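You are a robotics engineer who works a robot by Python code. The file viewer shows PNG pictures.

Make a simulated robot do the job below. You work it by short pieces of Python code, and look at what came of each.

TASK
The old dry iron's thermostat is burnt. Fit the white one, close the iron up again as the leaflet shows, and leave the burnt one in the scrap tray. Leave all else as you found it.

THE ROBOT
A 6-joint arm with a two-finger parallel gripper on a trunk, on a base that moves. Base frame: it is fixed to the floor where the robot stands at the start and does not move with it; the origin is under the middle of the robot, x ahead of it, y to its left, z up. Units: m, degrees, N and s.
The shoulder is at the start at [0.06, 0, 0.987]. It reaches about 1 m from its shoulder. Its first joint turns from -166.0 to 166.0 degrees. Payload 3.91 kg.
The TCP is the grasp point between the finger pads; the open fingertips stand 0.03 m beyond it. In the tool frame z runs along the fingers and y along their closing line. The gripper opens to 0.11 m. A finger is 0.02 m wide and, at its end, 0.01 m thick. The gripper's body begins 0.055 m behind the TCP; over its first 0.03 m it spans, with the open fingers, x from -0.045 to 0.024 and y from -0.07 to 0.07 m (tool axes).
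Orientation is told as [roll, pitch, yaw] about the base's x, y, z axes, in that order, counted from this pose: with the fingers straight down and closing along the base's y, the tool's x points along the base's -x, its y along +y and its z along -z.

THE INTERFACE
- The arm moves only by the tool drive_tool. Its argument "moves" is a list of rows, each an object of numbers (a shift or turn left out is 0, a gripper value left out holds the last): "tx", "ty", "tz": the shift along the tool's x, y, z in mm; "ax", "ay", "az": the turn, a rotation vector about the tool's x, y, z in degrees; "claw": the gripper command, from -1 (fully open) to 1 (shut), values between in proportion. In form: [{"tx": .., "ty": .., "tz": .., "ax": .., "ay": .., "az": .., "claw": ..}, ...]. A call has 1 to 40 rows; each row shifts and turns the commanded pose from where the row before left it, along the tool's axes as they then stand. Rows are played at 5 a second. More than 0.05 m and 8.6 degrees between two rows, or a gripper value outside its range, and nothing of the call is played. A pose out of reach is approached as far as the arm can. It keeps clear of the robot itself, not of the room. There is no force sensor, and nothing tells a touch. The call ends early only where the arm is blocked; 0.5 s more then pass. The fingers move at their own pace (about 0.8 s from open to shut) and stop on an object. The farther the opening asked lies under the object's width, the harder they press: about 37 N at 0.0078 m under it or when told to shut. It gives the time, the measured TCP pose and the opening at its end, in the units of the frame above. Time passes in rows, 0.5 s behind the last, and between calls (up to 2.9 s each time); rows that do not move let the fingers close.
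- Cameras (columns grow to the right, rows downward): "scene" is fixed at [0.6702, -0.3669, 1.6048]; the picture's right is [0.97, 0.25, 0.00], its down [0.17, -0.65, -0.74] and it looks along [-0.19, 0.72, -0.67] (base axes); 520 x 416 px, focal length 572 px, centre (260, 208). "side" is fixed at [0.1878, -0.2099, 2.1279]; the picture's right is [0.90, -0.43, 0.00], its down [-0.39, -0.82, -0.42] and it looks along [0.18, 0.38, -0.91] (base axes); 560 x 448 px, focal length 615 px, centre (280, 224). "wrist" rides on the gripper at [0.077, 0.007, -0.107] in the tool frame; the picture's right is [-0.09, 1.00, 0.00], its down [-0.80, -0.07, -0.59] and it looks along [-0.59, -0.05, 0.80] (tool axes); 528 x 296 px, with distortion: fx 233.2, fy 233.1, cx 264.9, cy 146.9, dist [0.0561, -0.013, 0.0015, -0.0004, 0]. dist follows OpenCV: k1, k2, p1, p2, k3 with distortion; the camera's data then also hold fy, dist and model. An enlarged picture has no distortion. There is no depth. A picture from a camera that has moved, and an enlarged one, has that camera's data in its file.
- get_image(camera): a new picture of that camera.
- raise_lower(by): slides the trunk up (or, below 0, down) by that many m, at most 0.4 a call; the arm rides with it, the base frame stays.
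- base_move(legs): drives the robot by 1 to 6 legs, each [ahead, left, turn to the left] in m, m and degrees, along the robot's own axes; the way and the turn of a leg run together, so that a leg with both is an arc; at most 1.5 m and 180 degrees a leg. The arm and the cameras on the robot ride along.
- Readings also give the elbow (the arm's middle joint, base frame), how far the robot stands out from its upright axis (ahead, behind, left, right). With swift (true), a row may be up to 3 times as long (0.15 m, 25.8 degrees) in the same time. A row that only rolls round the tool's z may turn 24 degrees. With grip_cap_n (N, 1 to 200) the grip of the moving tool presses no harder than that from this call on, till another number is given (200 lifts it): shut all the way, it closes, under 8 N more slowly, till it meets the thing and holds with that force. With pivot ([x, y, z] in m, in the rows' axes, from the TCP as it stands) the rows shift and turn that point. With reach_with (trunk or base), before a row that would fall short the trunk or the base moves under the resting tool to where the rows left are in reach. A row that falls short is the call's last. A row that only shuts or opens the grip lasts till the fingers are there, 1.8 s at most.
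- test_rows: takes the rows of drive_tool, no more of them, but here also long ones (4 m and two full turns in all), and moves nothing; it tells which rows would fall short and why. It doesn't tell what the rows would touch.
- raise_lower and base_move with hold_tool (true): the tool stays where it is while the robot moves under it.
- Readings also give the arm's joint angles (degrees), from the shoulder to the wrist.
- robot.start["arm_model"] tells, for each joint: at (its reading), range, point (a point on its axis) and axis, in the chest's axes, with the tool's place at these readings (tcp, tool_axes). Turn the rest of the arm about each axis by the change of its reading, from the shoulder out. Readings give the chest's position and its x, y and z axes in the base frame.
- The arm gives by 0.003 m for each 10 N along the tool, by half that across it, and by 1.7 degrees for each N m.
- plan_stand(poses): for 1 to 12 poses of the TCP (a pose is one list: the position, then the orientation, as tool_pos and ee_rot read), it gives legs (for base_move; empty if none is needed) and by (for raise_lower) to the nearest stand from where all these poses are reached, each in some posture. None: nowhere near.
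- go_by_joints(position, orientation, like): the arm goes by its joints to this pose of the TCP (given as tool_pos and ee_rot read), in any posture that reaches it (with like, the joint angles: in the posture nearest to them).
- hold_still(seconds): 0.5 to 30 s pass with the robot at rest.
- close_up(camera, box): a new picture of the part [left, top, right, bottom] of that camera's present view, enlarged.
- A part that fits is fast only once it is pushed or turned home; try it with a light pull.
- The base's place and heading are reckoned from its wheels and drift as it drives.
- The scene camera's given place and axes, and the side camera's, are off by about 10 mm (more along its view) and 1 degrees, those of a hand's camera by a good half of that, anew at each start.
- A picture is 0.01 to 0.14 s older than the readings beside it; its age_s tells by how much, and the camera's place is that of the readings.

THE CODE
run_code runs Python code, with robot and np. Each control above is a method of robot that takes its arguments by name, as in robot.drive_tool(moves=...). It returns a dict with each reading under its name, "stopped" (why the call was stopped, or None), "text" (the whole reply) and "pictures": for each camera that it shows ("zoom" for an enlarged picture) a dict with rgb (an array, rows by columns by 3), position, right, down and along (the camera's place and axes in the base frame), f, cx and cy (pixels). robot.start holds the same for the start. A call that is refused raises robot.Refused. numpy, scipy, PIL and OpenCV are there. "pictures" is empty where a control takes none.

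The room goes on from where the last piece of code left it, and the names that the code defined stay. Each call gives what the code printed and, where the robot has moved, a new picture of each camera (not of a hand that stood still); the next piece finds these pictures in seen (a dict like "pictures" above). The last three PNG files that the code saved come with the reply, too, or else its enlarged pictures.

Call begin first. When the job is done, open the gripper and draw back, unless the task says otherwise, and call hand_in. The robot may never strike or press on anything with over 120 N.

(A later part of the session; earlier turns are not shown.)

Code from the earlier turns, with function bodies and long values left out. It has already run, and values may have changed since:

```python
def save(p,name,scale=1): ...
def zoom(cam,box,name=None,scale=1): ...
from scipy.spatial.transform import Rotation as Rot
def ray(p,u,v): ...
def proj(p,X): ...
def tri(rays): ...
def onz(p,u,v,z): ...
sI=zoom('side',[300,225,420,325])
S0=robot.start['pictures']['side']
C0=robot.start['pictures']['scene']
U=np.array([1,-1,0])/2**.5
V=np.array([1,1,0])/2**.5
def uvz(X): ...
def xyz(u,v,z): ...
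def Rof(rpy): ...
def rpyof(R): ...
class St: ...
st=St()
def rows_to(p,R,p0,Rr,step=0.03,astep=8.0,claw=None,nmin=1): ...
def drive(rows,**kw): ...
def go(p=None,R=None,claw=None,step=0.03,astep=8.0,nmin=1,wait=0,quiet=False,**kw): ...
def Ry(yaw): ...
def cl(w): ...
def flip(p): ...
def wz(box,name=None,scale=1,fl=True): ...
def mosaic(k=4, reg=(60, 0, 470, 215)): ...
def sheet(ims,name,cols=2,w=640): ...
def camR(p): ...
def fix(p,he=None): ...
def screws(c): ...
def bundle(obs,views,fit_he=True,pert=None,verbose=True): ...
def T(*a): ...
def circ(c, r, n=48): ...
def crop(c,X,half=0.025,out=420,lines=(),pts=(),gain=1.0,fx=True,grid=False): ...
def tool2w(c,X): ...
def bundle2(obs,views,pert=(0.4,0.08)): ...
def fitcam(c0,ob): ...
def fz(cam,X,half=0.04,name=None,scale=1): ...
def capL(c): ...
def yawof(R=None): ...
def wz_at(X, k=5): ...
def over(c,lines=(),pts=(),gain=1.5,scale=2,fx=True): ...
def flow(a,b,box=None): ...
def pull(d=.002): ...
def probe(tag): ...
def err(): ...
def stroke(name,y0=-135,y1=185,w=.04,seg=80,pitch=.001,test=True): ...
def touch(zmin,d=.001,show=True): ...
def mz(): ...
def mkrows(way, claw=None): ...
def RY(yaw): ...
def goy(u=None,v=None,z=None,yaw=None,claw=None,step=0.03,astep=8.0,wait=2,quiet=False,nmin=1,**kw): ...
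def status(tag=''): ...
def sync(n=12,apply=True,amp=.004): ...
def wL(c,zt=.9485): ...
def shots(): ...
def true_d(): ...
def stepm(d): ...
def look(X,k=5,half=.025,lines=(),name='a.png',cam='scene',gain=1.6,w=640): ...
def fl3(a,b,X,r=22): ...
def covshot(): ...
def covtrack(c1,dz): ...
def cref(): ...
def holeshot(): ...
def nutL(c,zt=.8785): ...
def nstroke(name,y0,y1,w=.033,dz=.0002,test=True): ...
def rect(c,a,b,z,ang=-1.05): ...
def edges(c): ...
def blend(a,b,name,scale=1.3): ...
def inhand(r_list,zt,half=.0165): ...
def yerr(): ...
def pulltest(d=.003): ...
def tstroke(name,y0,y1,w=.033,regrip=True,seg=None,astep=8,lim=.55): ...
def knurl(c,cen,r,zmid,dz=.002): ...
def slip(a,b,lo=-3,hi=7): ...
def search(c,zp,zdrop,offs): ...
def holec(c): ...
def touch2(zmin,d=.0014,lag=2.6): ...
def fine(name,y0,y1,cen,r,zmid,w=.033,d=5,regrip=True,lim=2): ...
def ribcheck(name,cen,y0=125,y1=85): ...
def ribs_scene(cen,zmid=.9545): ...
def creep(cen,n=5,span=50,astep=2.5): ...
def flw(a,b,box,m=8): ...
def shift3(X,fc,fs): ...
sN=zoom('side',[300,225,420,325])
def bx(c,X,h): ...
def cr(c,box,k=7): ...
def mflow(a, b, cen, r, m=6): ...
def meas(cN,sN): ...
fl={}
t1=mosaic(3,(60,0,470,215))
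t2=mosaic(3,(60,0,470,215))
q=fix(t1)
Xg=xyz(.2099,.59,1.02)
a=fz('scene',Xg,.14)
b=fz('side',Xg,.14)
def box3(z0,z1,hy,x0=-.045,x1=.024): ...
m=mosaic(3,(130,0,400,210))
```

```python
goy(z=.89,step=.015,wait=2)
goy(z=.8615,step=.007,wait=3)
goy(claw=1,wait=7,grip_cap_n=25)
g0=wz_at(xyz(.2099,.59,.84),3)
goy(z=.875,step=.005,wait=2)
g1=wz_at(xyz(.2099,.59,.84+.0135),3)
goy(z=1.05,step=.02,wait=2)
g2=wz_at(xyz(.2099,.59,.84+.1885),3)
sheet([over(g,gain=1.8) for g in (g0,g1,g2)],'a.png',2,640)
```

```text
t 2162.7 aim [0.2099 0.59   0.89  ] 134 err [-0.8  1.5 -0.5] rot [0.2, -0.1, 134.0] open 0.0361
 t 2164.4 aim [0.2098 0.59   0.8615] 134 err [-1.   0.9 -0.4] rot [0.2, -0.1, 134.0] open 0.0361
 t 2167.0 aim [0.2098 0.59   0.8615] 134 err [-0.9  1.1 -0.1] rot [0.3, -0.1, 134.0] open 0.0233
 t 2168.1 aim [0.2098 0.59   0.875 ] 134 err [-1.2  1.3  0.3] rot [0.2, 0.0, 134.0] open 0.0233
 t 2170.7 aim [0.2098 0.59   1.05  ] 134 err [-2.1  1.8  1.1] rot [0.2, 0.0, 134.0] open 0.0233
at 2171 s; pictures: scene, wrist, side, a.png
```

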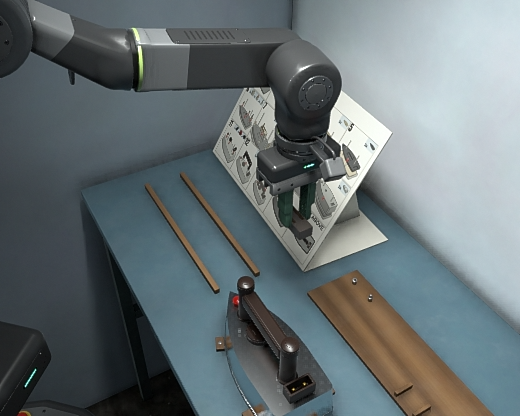

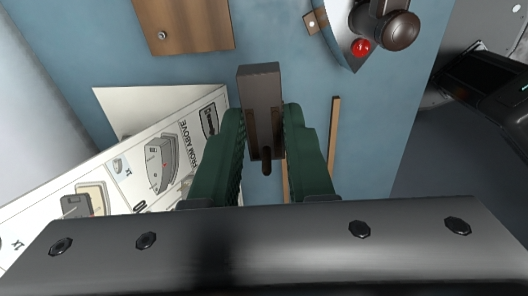

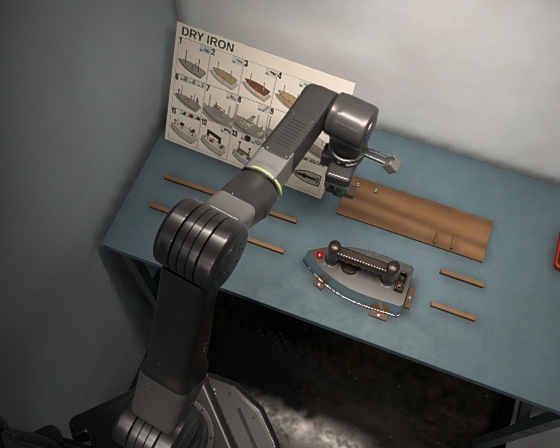

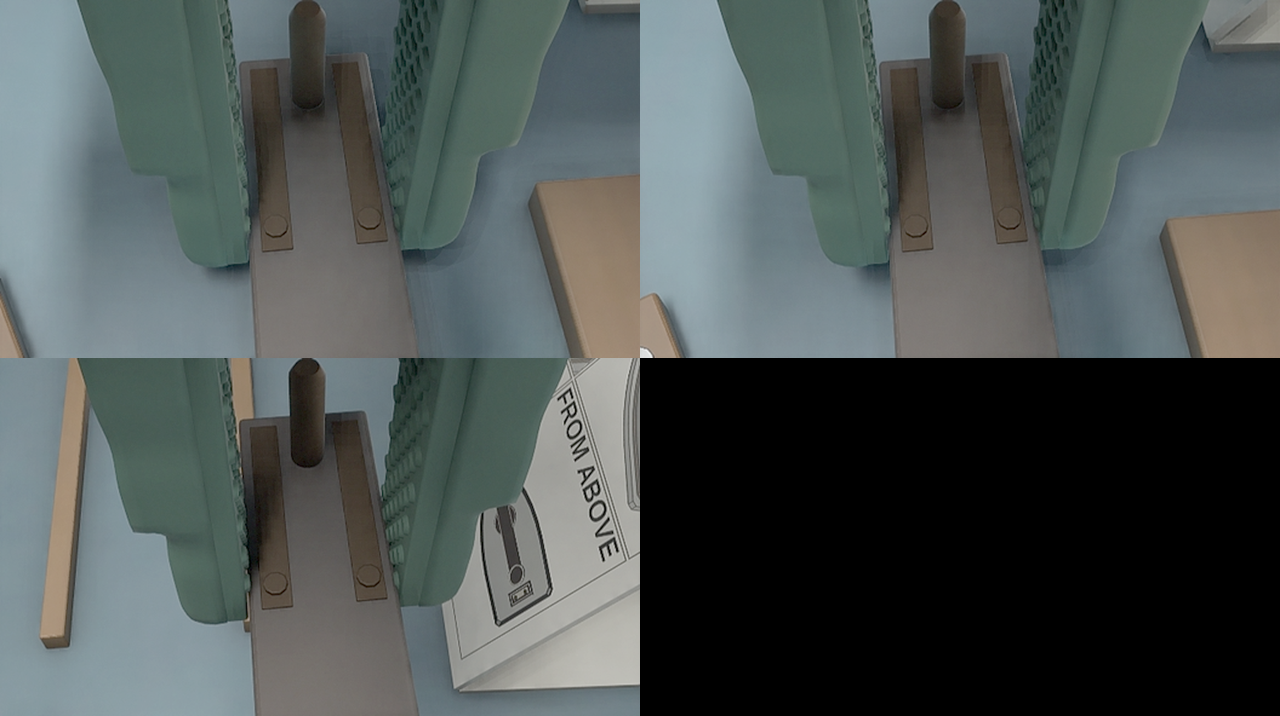

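```python
goy(.26,.55,1.07,45)
goy(yaw=-46)
def bmove(du,dv):
    d=du*U+dv*V;p0=np.array(st.last['robot x, y, heading'])
    o=robot.base_move(legs=[[round(float(d[0]),3),round(float(d[1]),3),0]]);st.last=o
    print(o['stopped'],o['robot x, y, heading'],uvz(np.array(o['tool_pos'])),o['ee_rot'],o['opening'],o['stands out'])
    p1=np.array(o['robot x, y, heading']);Rz=Rot.from_euler('z',p1[2]-p0[2],degrees=True).as_matrix()
    st.p=Rz@(st.p-np.r_[p0[:2],0])+np.r_[p1[:2],0];st.R=Rz@st.R;st.yaw=st.yaw+p1[2]-p0[2];status();return o
o=bmove(.23,-.005)
```

```text
t 2173.5 aim [0.26 0.55 1.07] 45 err [-0.2  0.3  0.6] rot [0.1, -0.1, 45.4] open 0.0233
 t 2176.4 aim [0.26 0.55 1.07] -46 err [-1.   1.1  0.9] rot [0.0, 0.2, -46.0] open 0.0233
None [0.1613, -0.1674, 0.1] [0.4921 0.5443 1.0696] [0.0, 0.2, -45.8] 0.0233 [0.63, 0.28, 0.311, 0.28]
 t 2178.4 aim [0.4894 0.5448 1.07  ] -45.8 err [ 2.8 -0.5 -0.4] rot [0.0, 0.2, -45.8] open 0.0233
at 2178 s; pictures: scene, wrist, side
```

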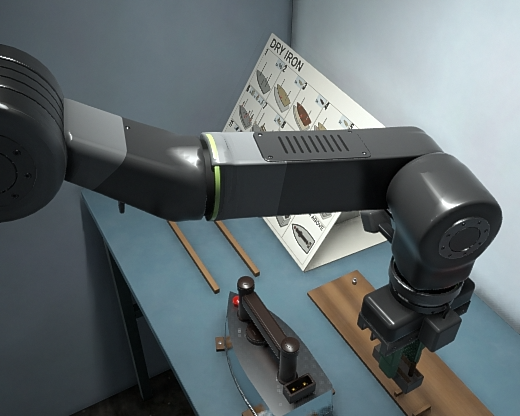

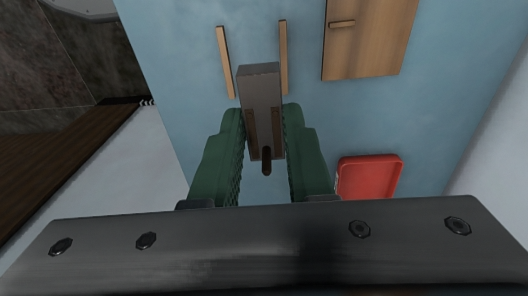

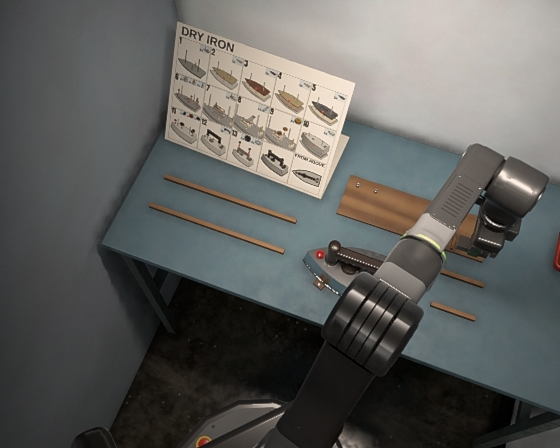

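```python
o=bmove(.22,-.003)
st.p=np.array(o['tool_pos'])
goy(.70,.66,1.04,-46,wait=3)
m=mosaic(3,(100,0,470,210))
def rct(u0,u1,v0,v1,z): return np.array([xyz(a,b,z) for a,b in [(u0,v0),(u1,v0),(u1,v1),(u0,v1),(u0,v0)]])
save(over(m,[rct(.707,.847,.656,.762,.848)],scale=1),'a.png')
```

```text
None [0.3183, -0.327, -0.3] [0.7135 0.5413 1.0702] [0.1, 0.3, -46.0] 0.0233 [0.63, 0.28, 0.311, 0.28]
 t 2180.5 aim [0.7171 0.5412 1.07  ] -46.199999999999996 err [-3.5  0.1  0.2] rot [0.1, 0.3, -46.0] open 0.0233
 t 2182.2 aim [0.7  0.66 1.04] -46 err [-1.2  1.1 -1. ] rot [0.1, 0.3, -46.0] open 0.0233
at 2182 s; pictures: scene, wrist, side, a.png
```

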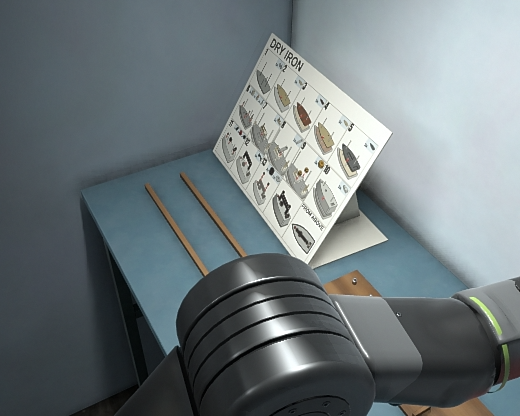

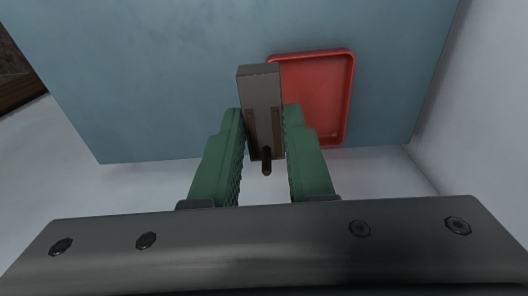

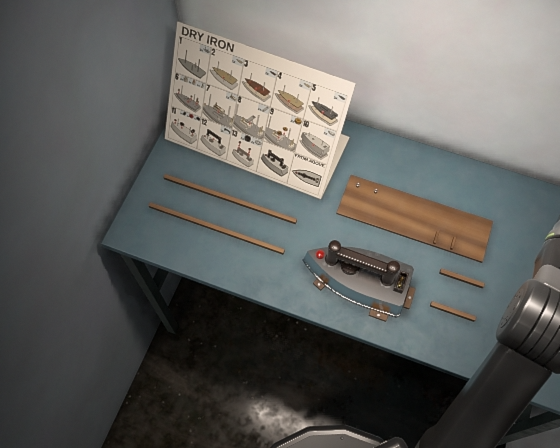

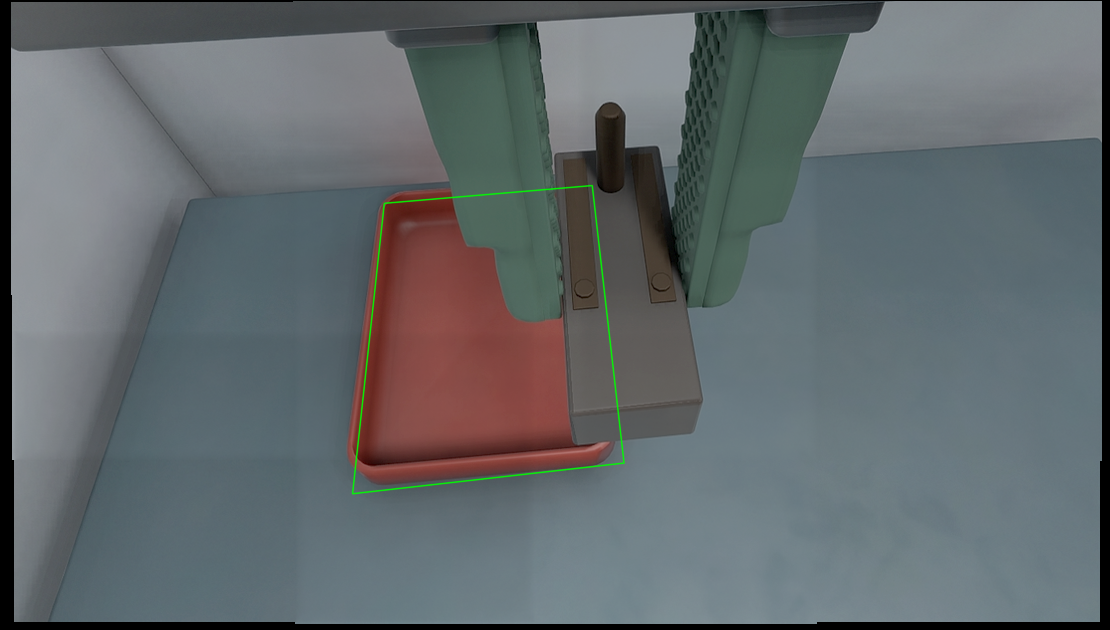

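```python
goy(.776,.712,1.0,-46,step=.02,wait=2)
goy(z=.905,step=.02,wait=3)
m=mosaic(3,(100,0,470,210))
save(over(m,[rct(.715,.855,.659,.765,.848),rct(.776-.029,.776+.029,.712-.0115,.712+.0115,.824)],scale=1),'a.png');print(st.last['joint angles'])
```

```text
t 2184.1 aim [0.776 0.712 1.   ] -46 err [-1.   1.1 -0.7] rot [0.1, 0.3, -46.0] open 0.0233
 t 2185.8 aim [0.776 0.712 0.905] -46 err [-1.6 -0.6 -1.6] rot [0.1, 0.3, -46.0] open 0.0233
[-27.8, 66.8, 0.0, 29.9, 0.2, 83.3, 73.6]
at 2186 s; pictures: scene, wrist, side, a.png
```

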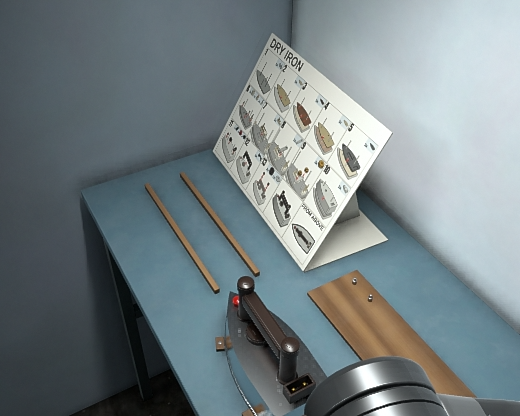

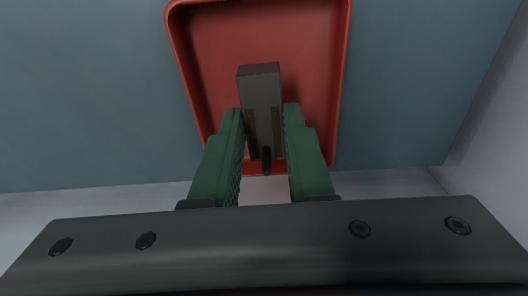

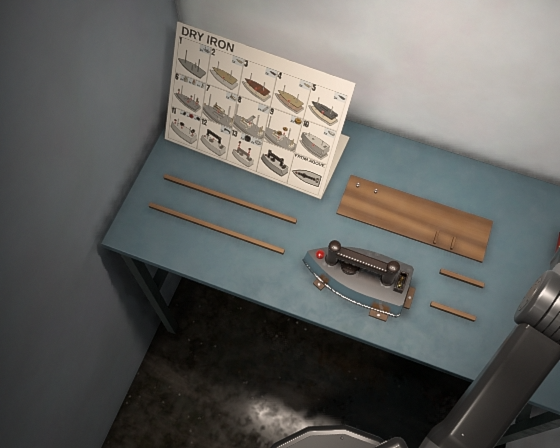

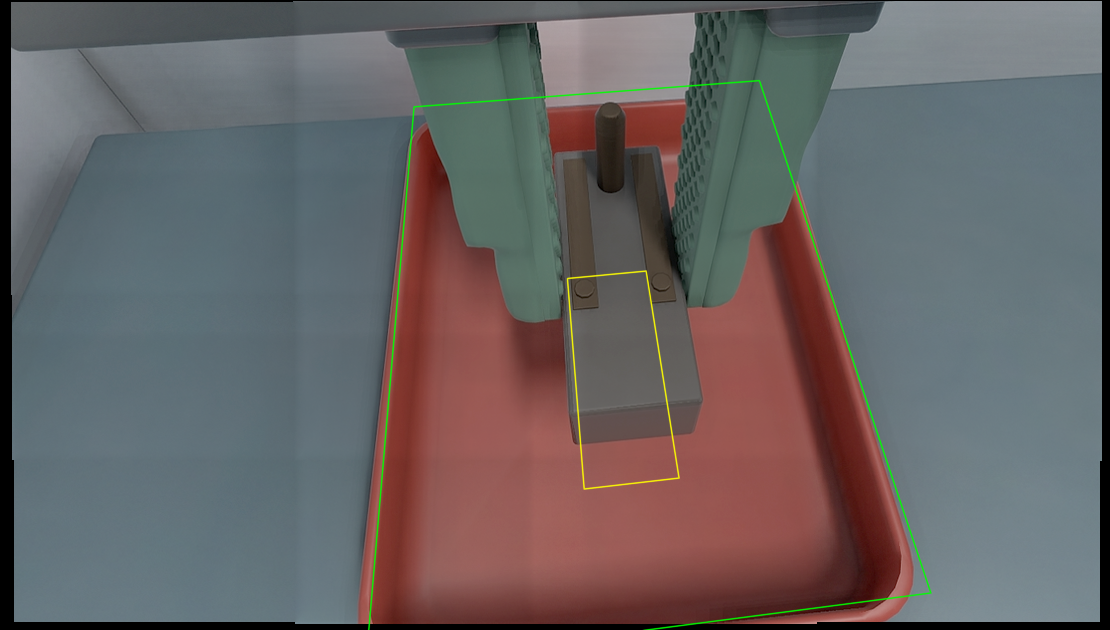

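```python
goy(.779,.712,.873,step=.01,wait=3)
touch2(.858);status()
g=wz_at(xyz(.779,.712,.835),2.2);save(over(g,gain=1.8),'a.png')
```

```text
t 2187.3 aim [0.779 0.712 0.873] -46 err [-1.6  0.7 -2.1] rot [0.1, 0.3, -46.0] open 0.0233
[(0.8716, 0.8694), (0.8702, 0.869), (0.8688, 0.8691), (0.8674, 0.8673), (0.866, 0.866), (0.8646, 0.8659), (0.8632, 0.8659)]
 t 2192.2 aim [0.779  0.712  0.8632] -46 err [-1.3 -0.1  2.7] rot [0.1, 0.0, -46.1] open 0.0233
at 2192 s; pictures: scene, wrist, side, a.png
```

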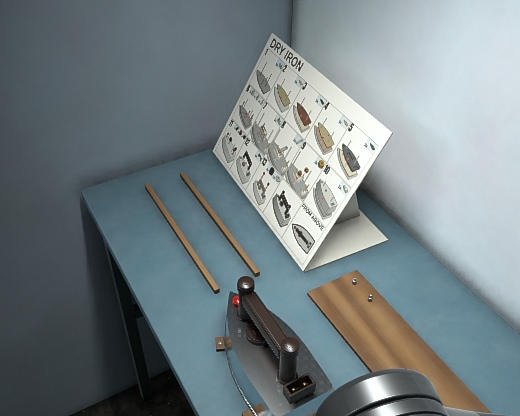

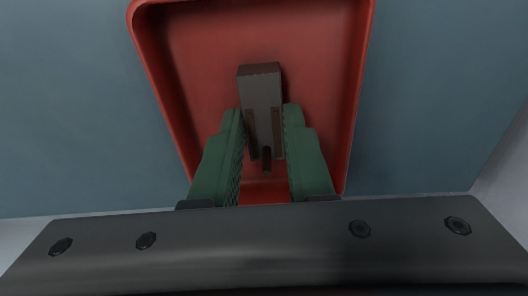

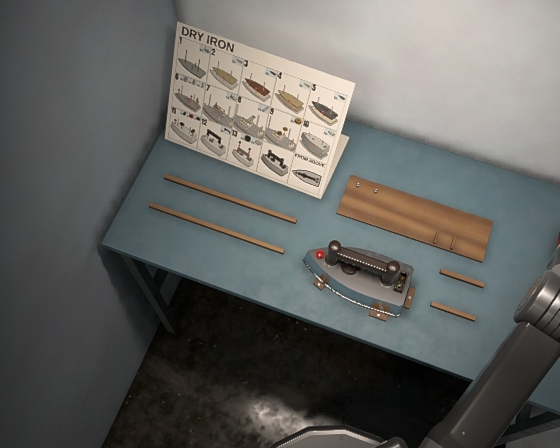

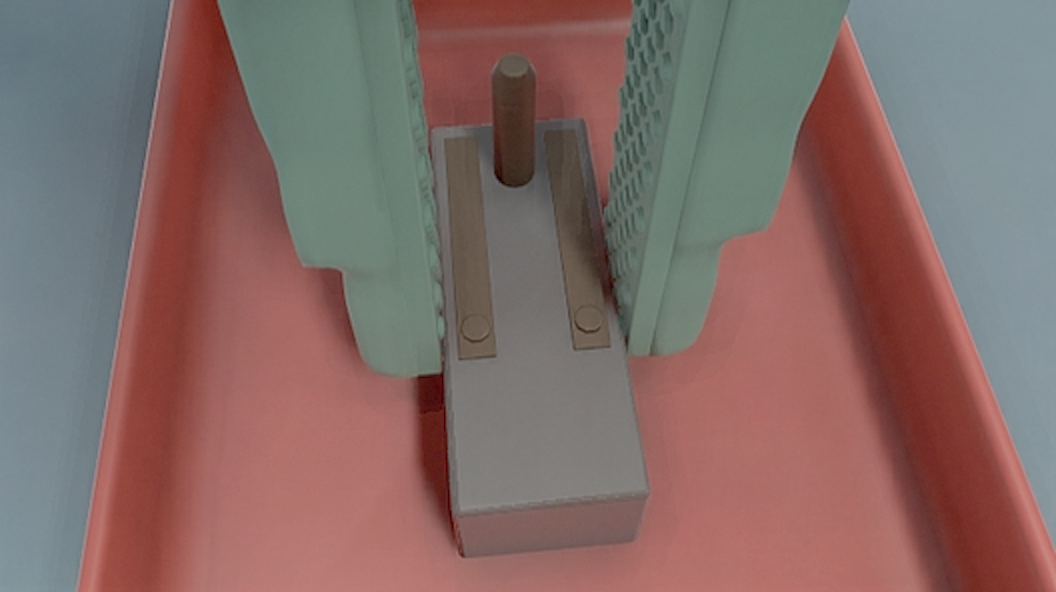

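```python
goy(z=.8652,wait=2)
goy(claw=cl(.042),wait=6,grip_cap_n=200)
goy(z=.93,step=.012,wait=1)
goy(.70,.68,1.03,step=.02,wait=1)
goy(claw=-1,wait=5)
m=mosaic(3,(100,0,470,210));save(over(m,scale=1),'a.png')
```

```text
t 2192.9 aim [0.779  0.712  0.8652] -46 err [-1.2 -0.3  0.8] rot [0.1, -0.1, -46.1] open 0.0233
 t 2194.9 aim [0.779  0.712  0.8652] -46 err [-0.2  0.3 -0.2] rot [0.1, -0.1, -46.1] open 0.0419
 t 2196.5 aim [0.779 0.712 0.93 ] -46 err [-0.3 -0.   1.7] rot [0.1, -0.1, -46.1] open 0.0419
 t 2198.4 aim [0.7  0.68 1.03] -46 err [-0.1  0.5 -0.5] rot [0.1, -0.1, -46.1] open 0.0419
 t 2200.4 aim [0.7  0.68 1.03] -46 err [ 0.3 -0.  -0.8] rot [-0.1, 0.0, -46.0] open 0.1099
at 2200 s; pictures: scene, wrist, side, a.png
```

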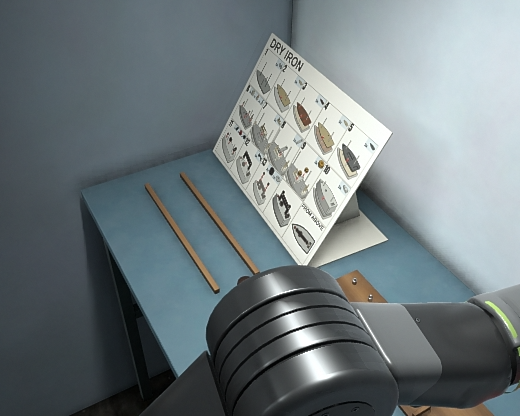

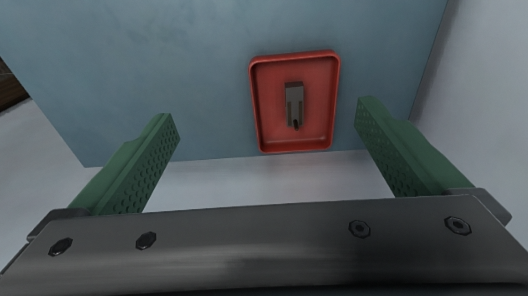

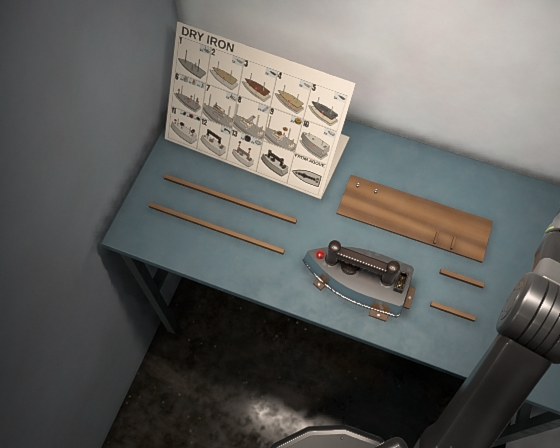

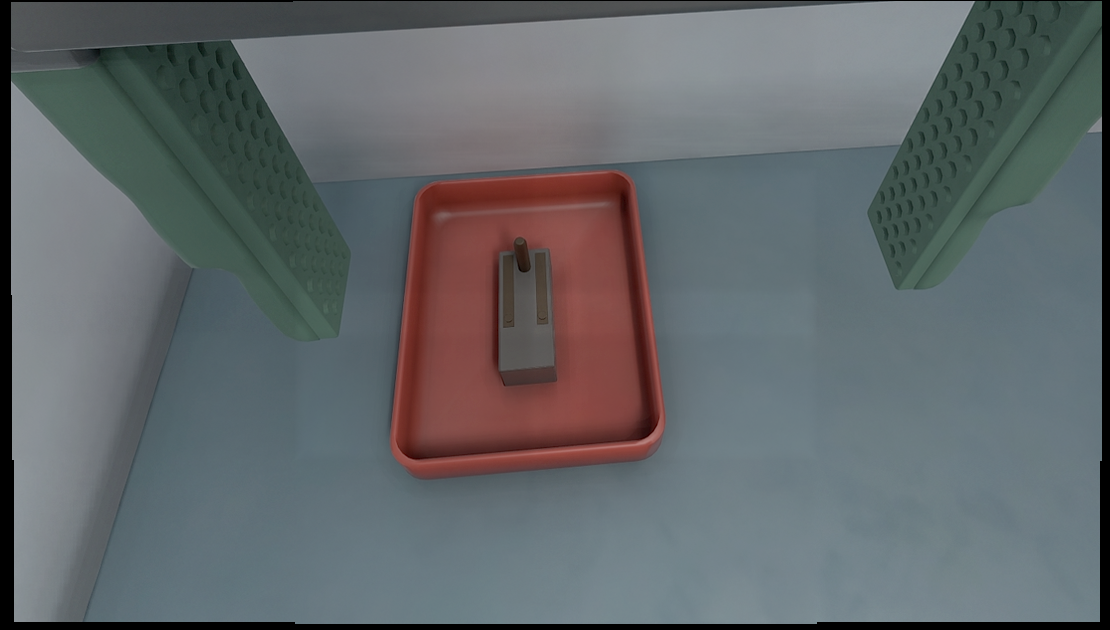

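```python
goy(.66,.42,1.15,-10,step=.025,wait=2)
robot.hold_still(seconds=3)
sc=robot.get_image(camera='scene')['pictures']['scene'];sd=robot.get_image(camera='side')['pictures']['side']
sheet([C0,sc,S0,sd],'a.png',2,700)
sN2=zoom('side',[300,225,420,325]);sheet([over(sI,fx=False),over(sN2,fx=False)],'b.png',2,700)
print(mflow(sN,sN2,(433,186),(22,21)),mflow(sN,sN2,(168,93),(22,21)))
```

```text
t 2203.6 aim [0.66 0.42 1.15] -10 err [ 1.6 -0.9 -0.4] rot [0.2, 0.0, -10.0] open 0.1099
(array([-0.02, -0.01]), np.float64(1.0)) (array([-0.03,  0.  ]), np.float64(1.0))
at 2207 s; pictures: scene, wrist, side, a.png, b.png
```

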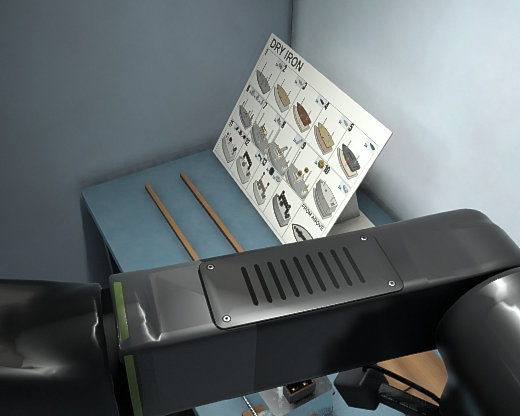

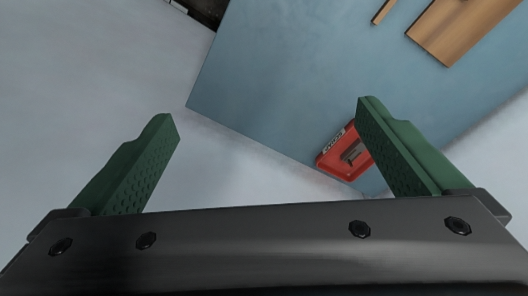

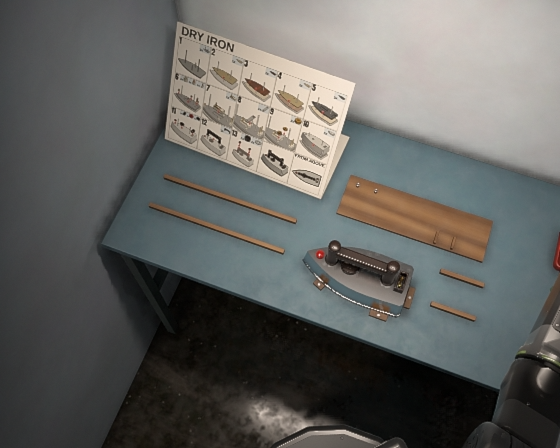

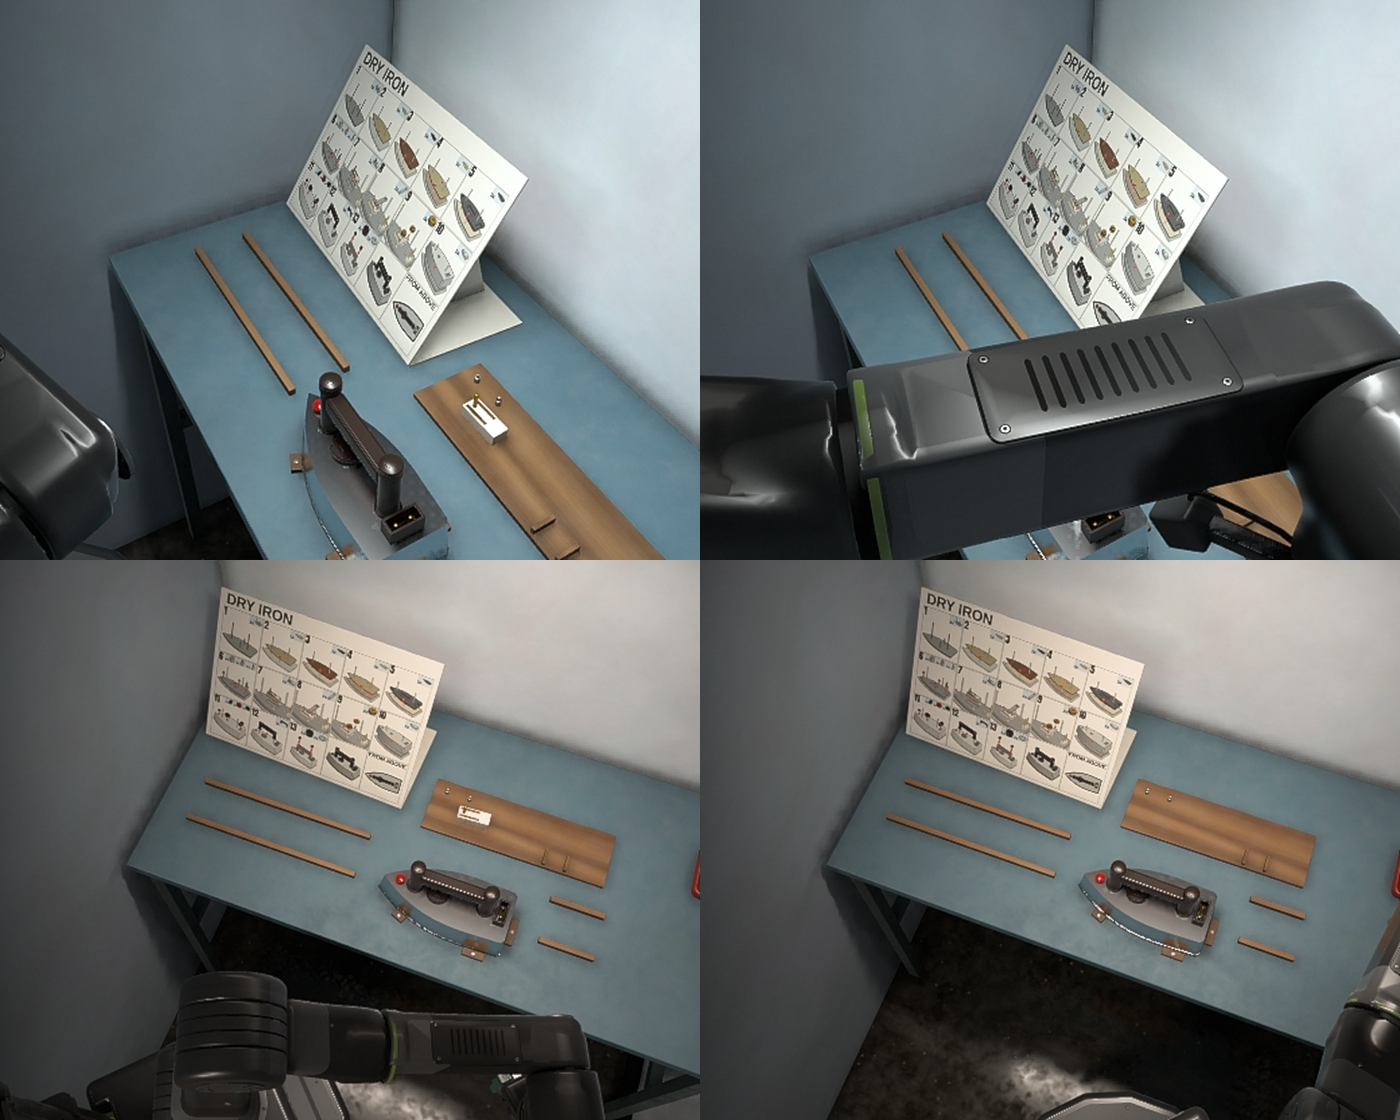

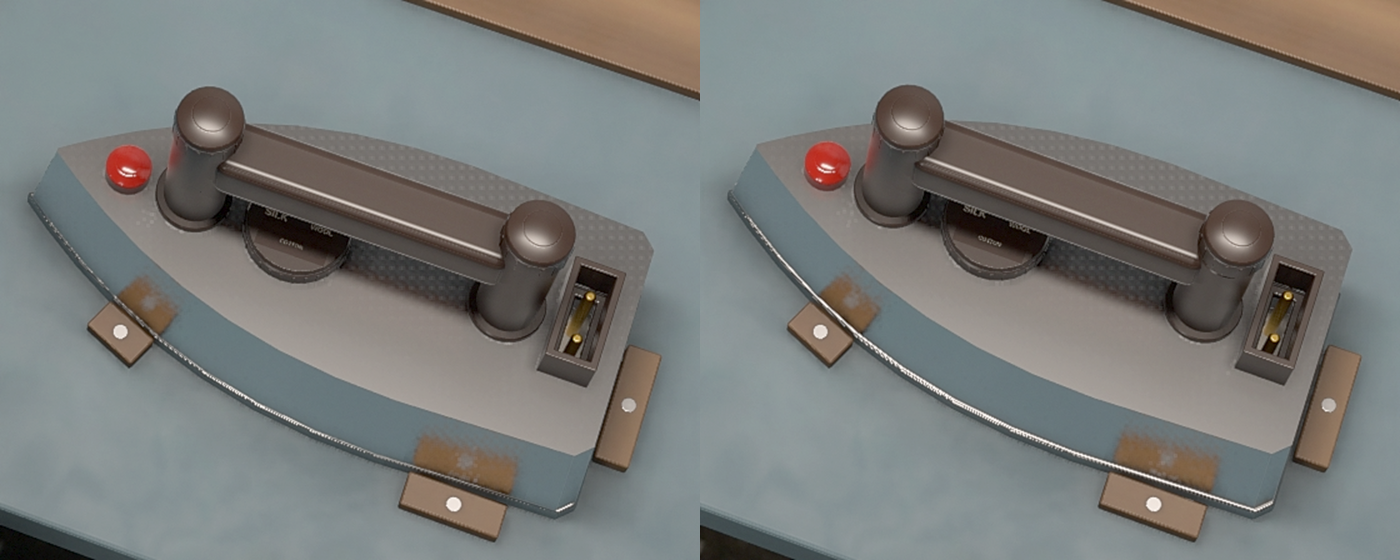

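Request:
hand_in()

```text
Handed in.
```

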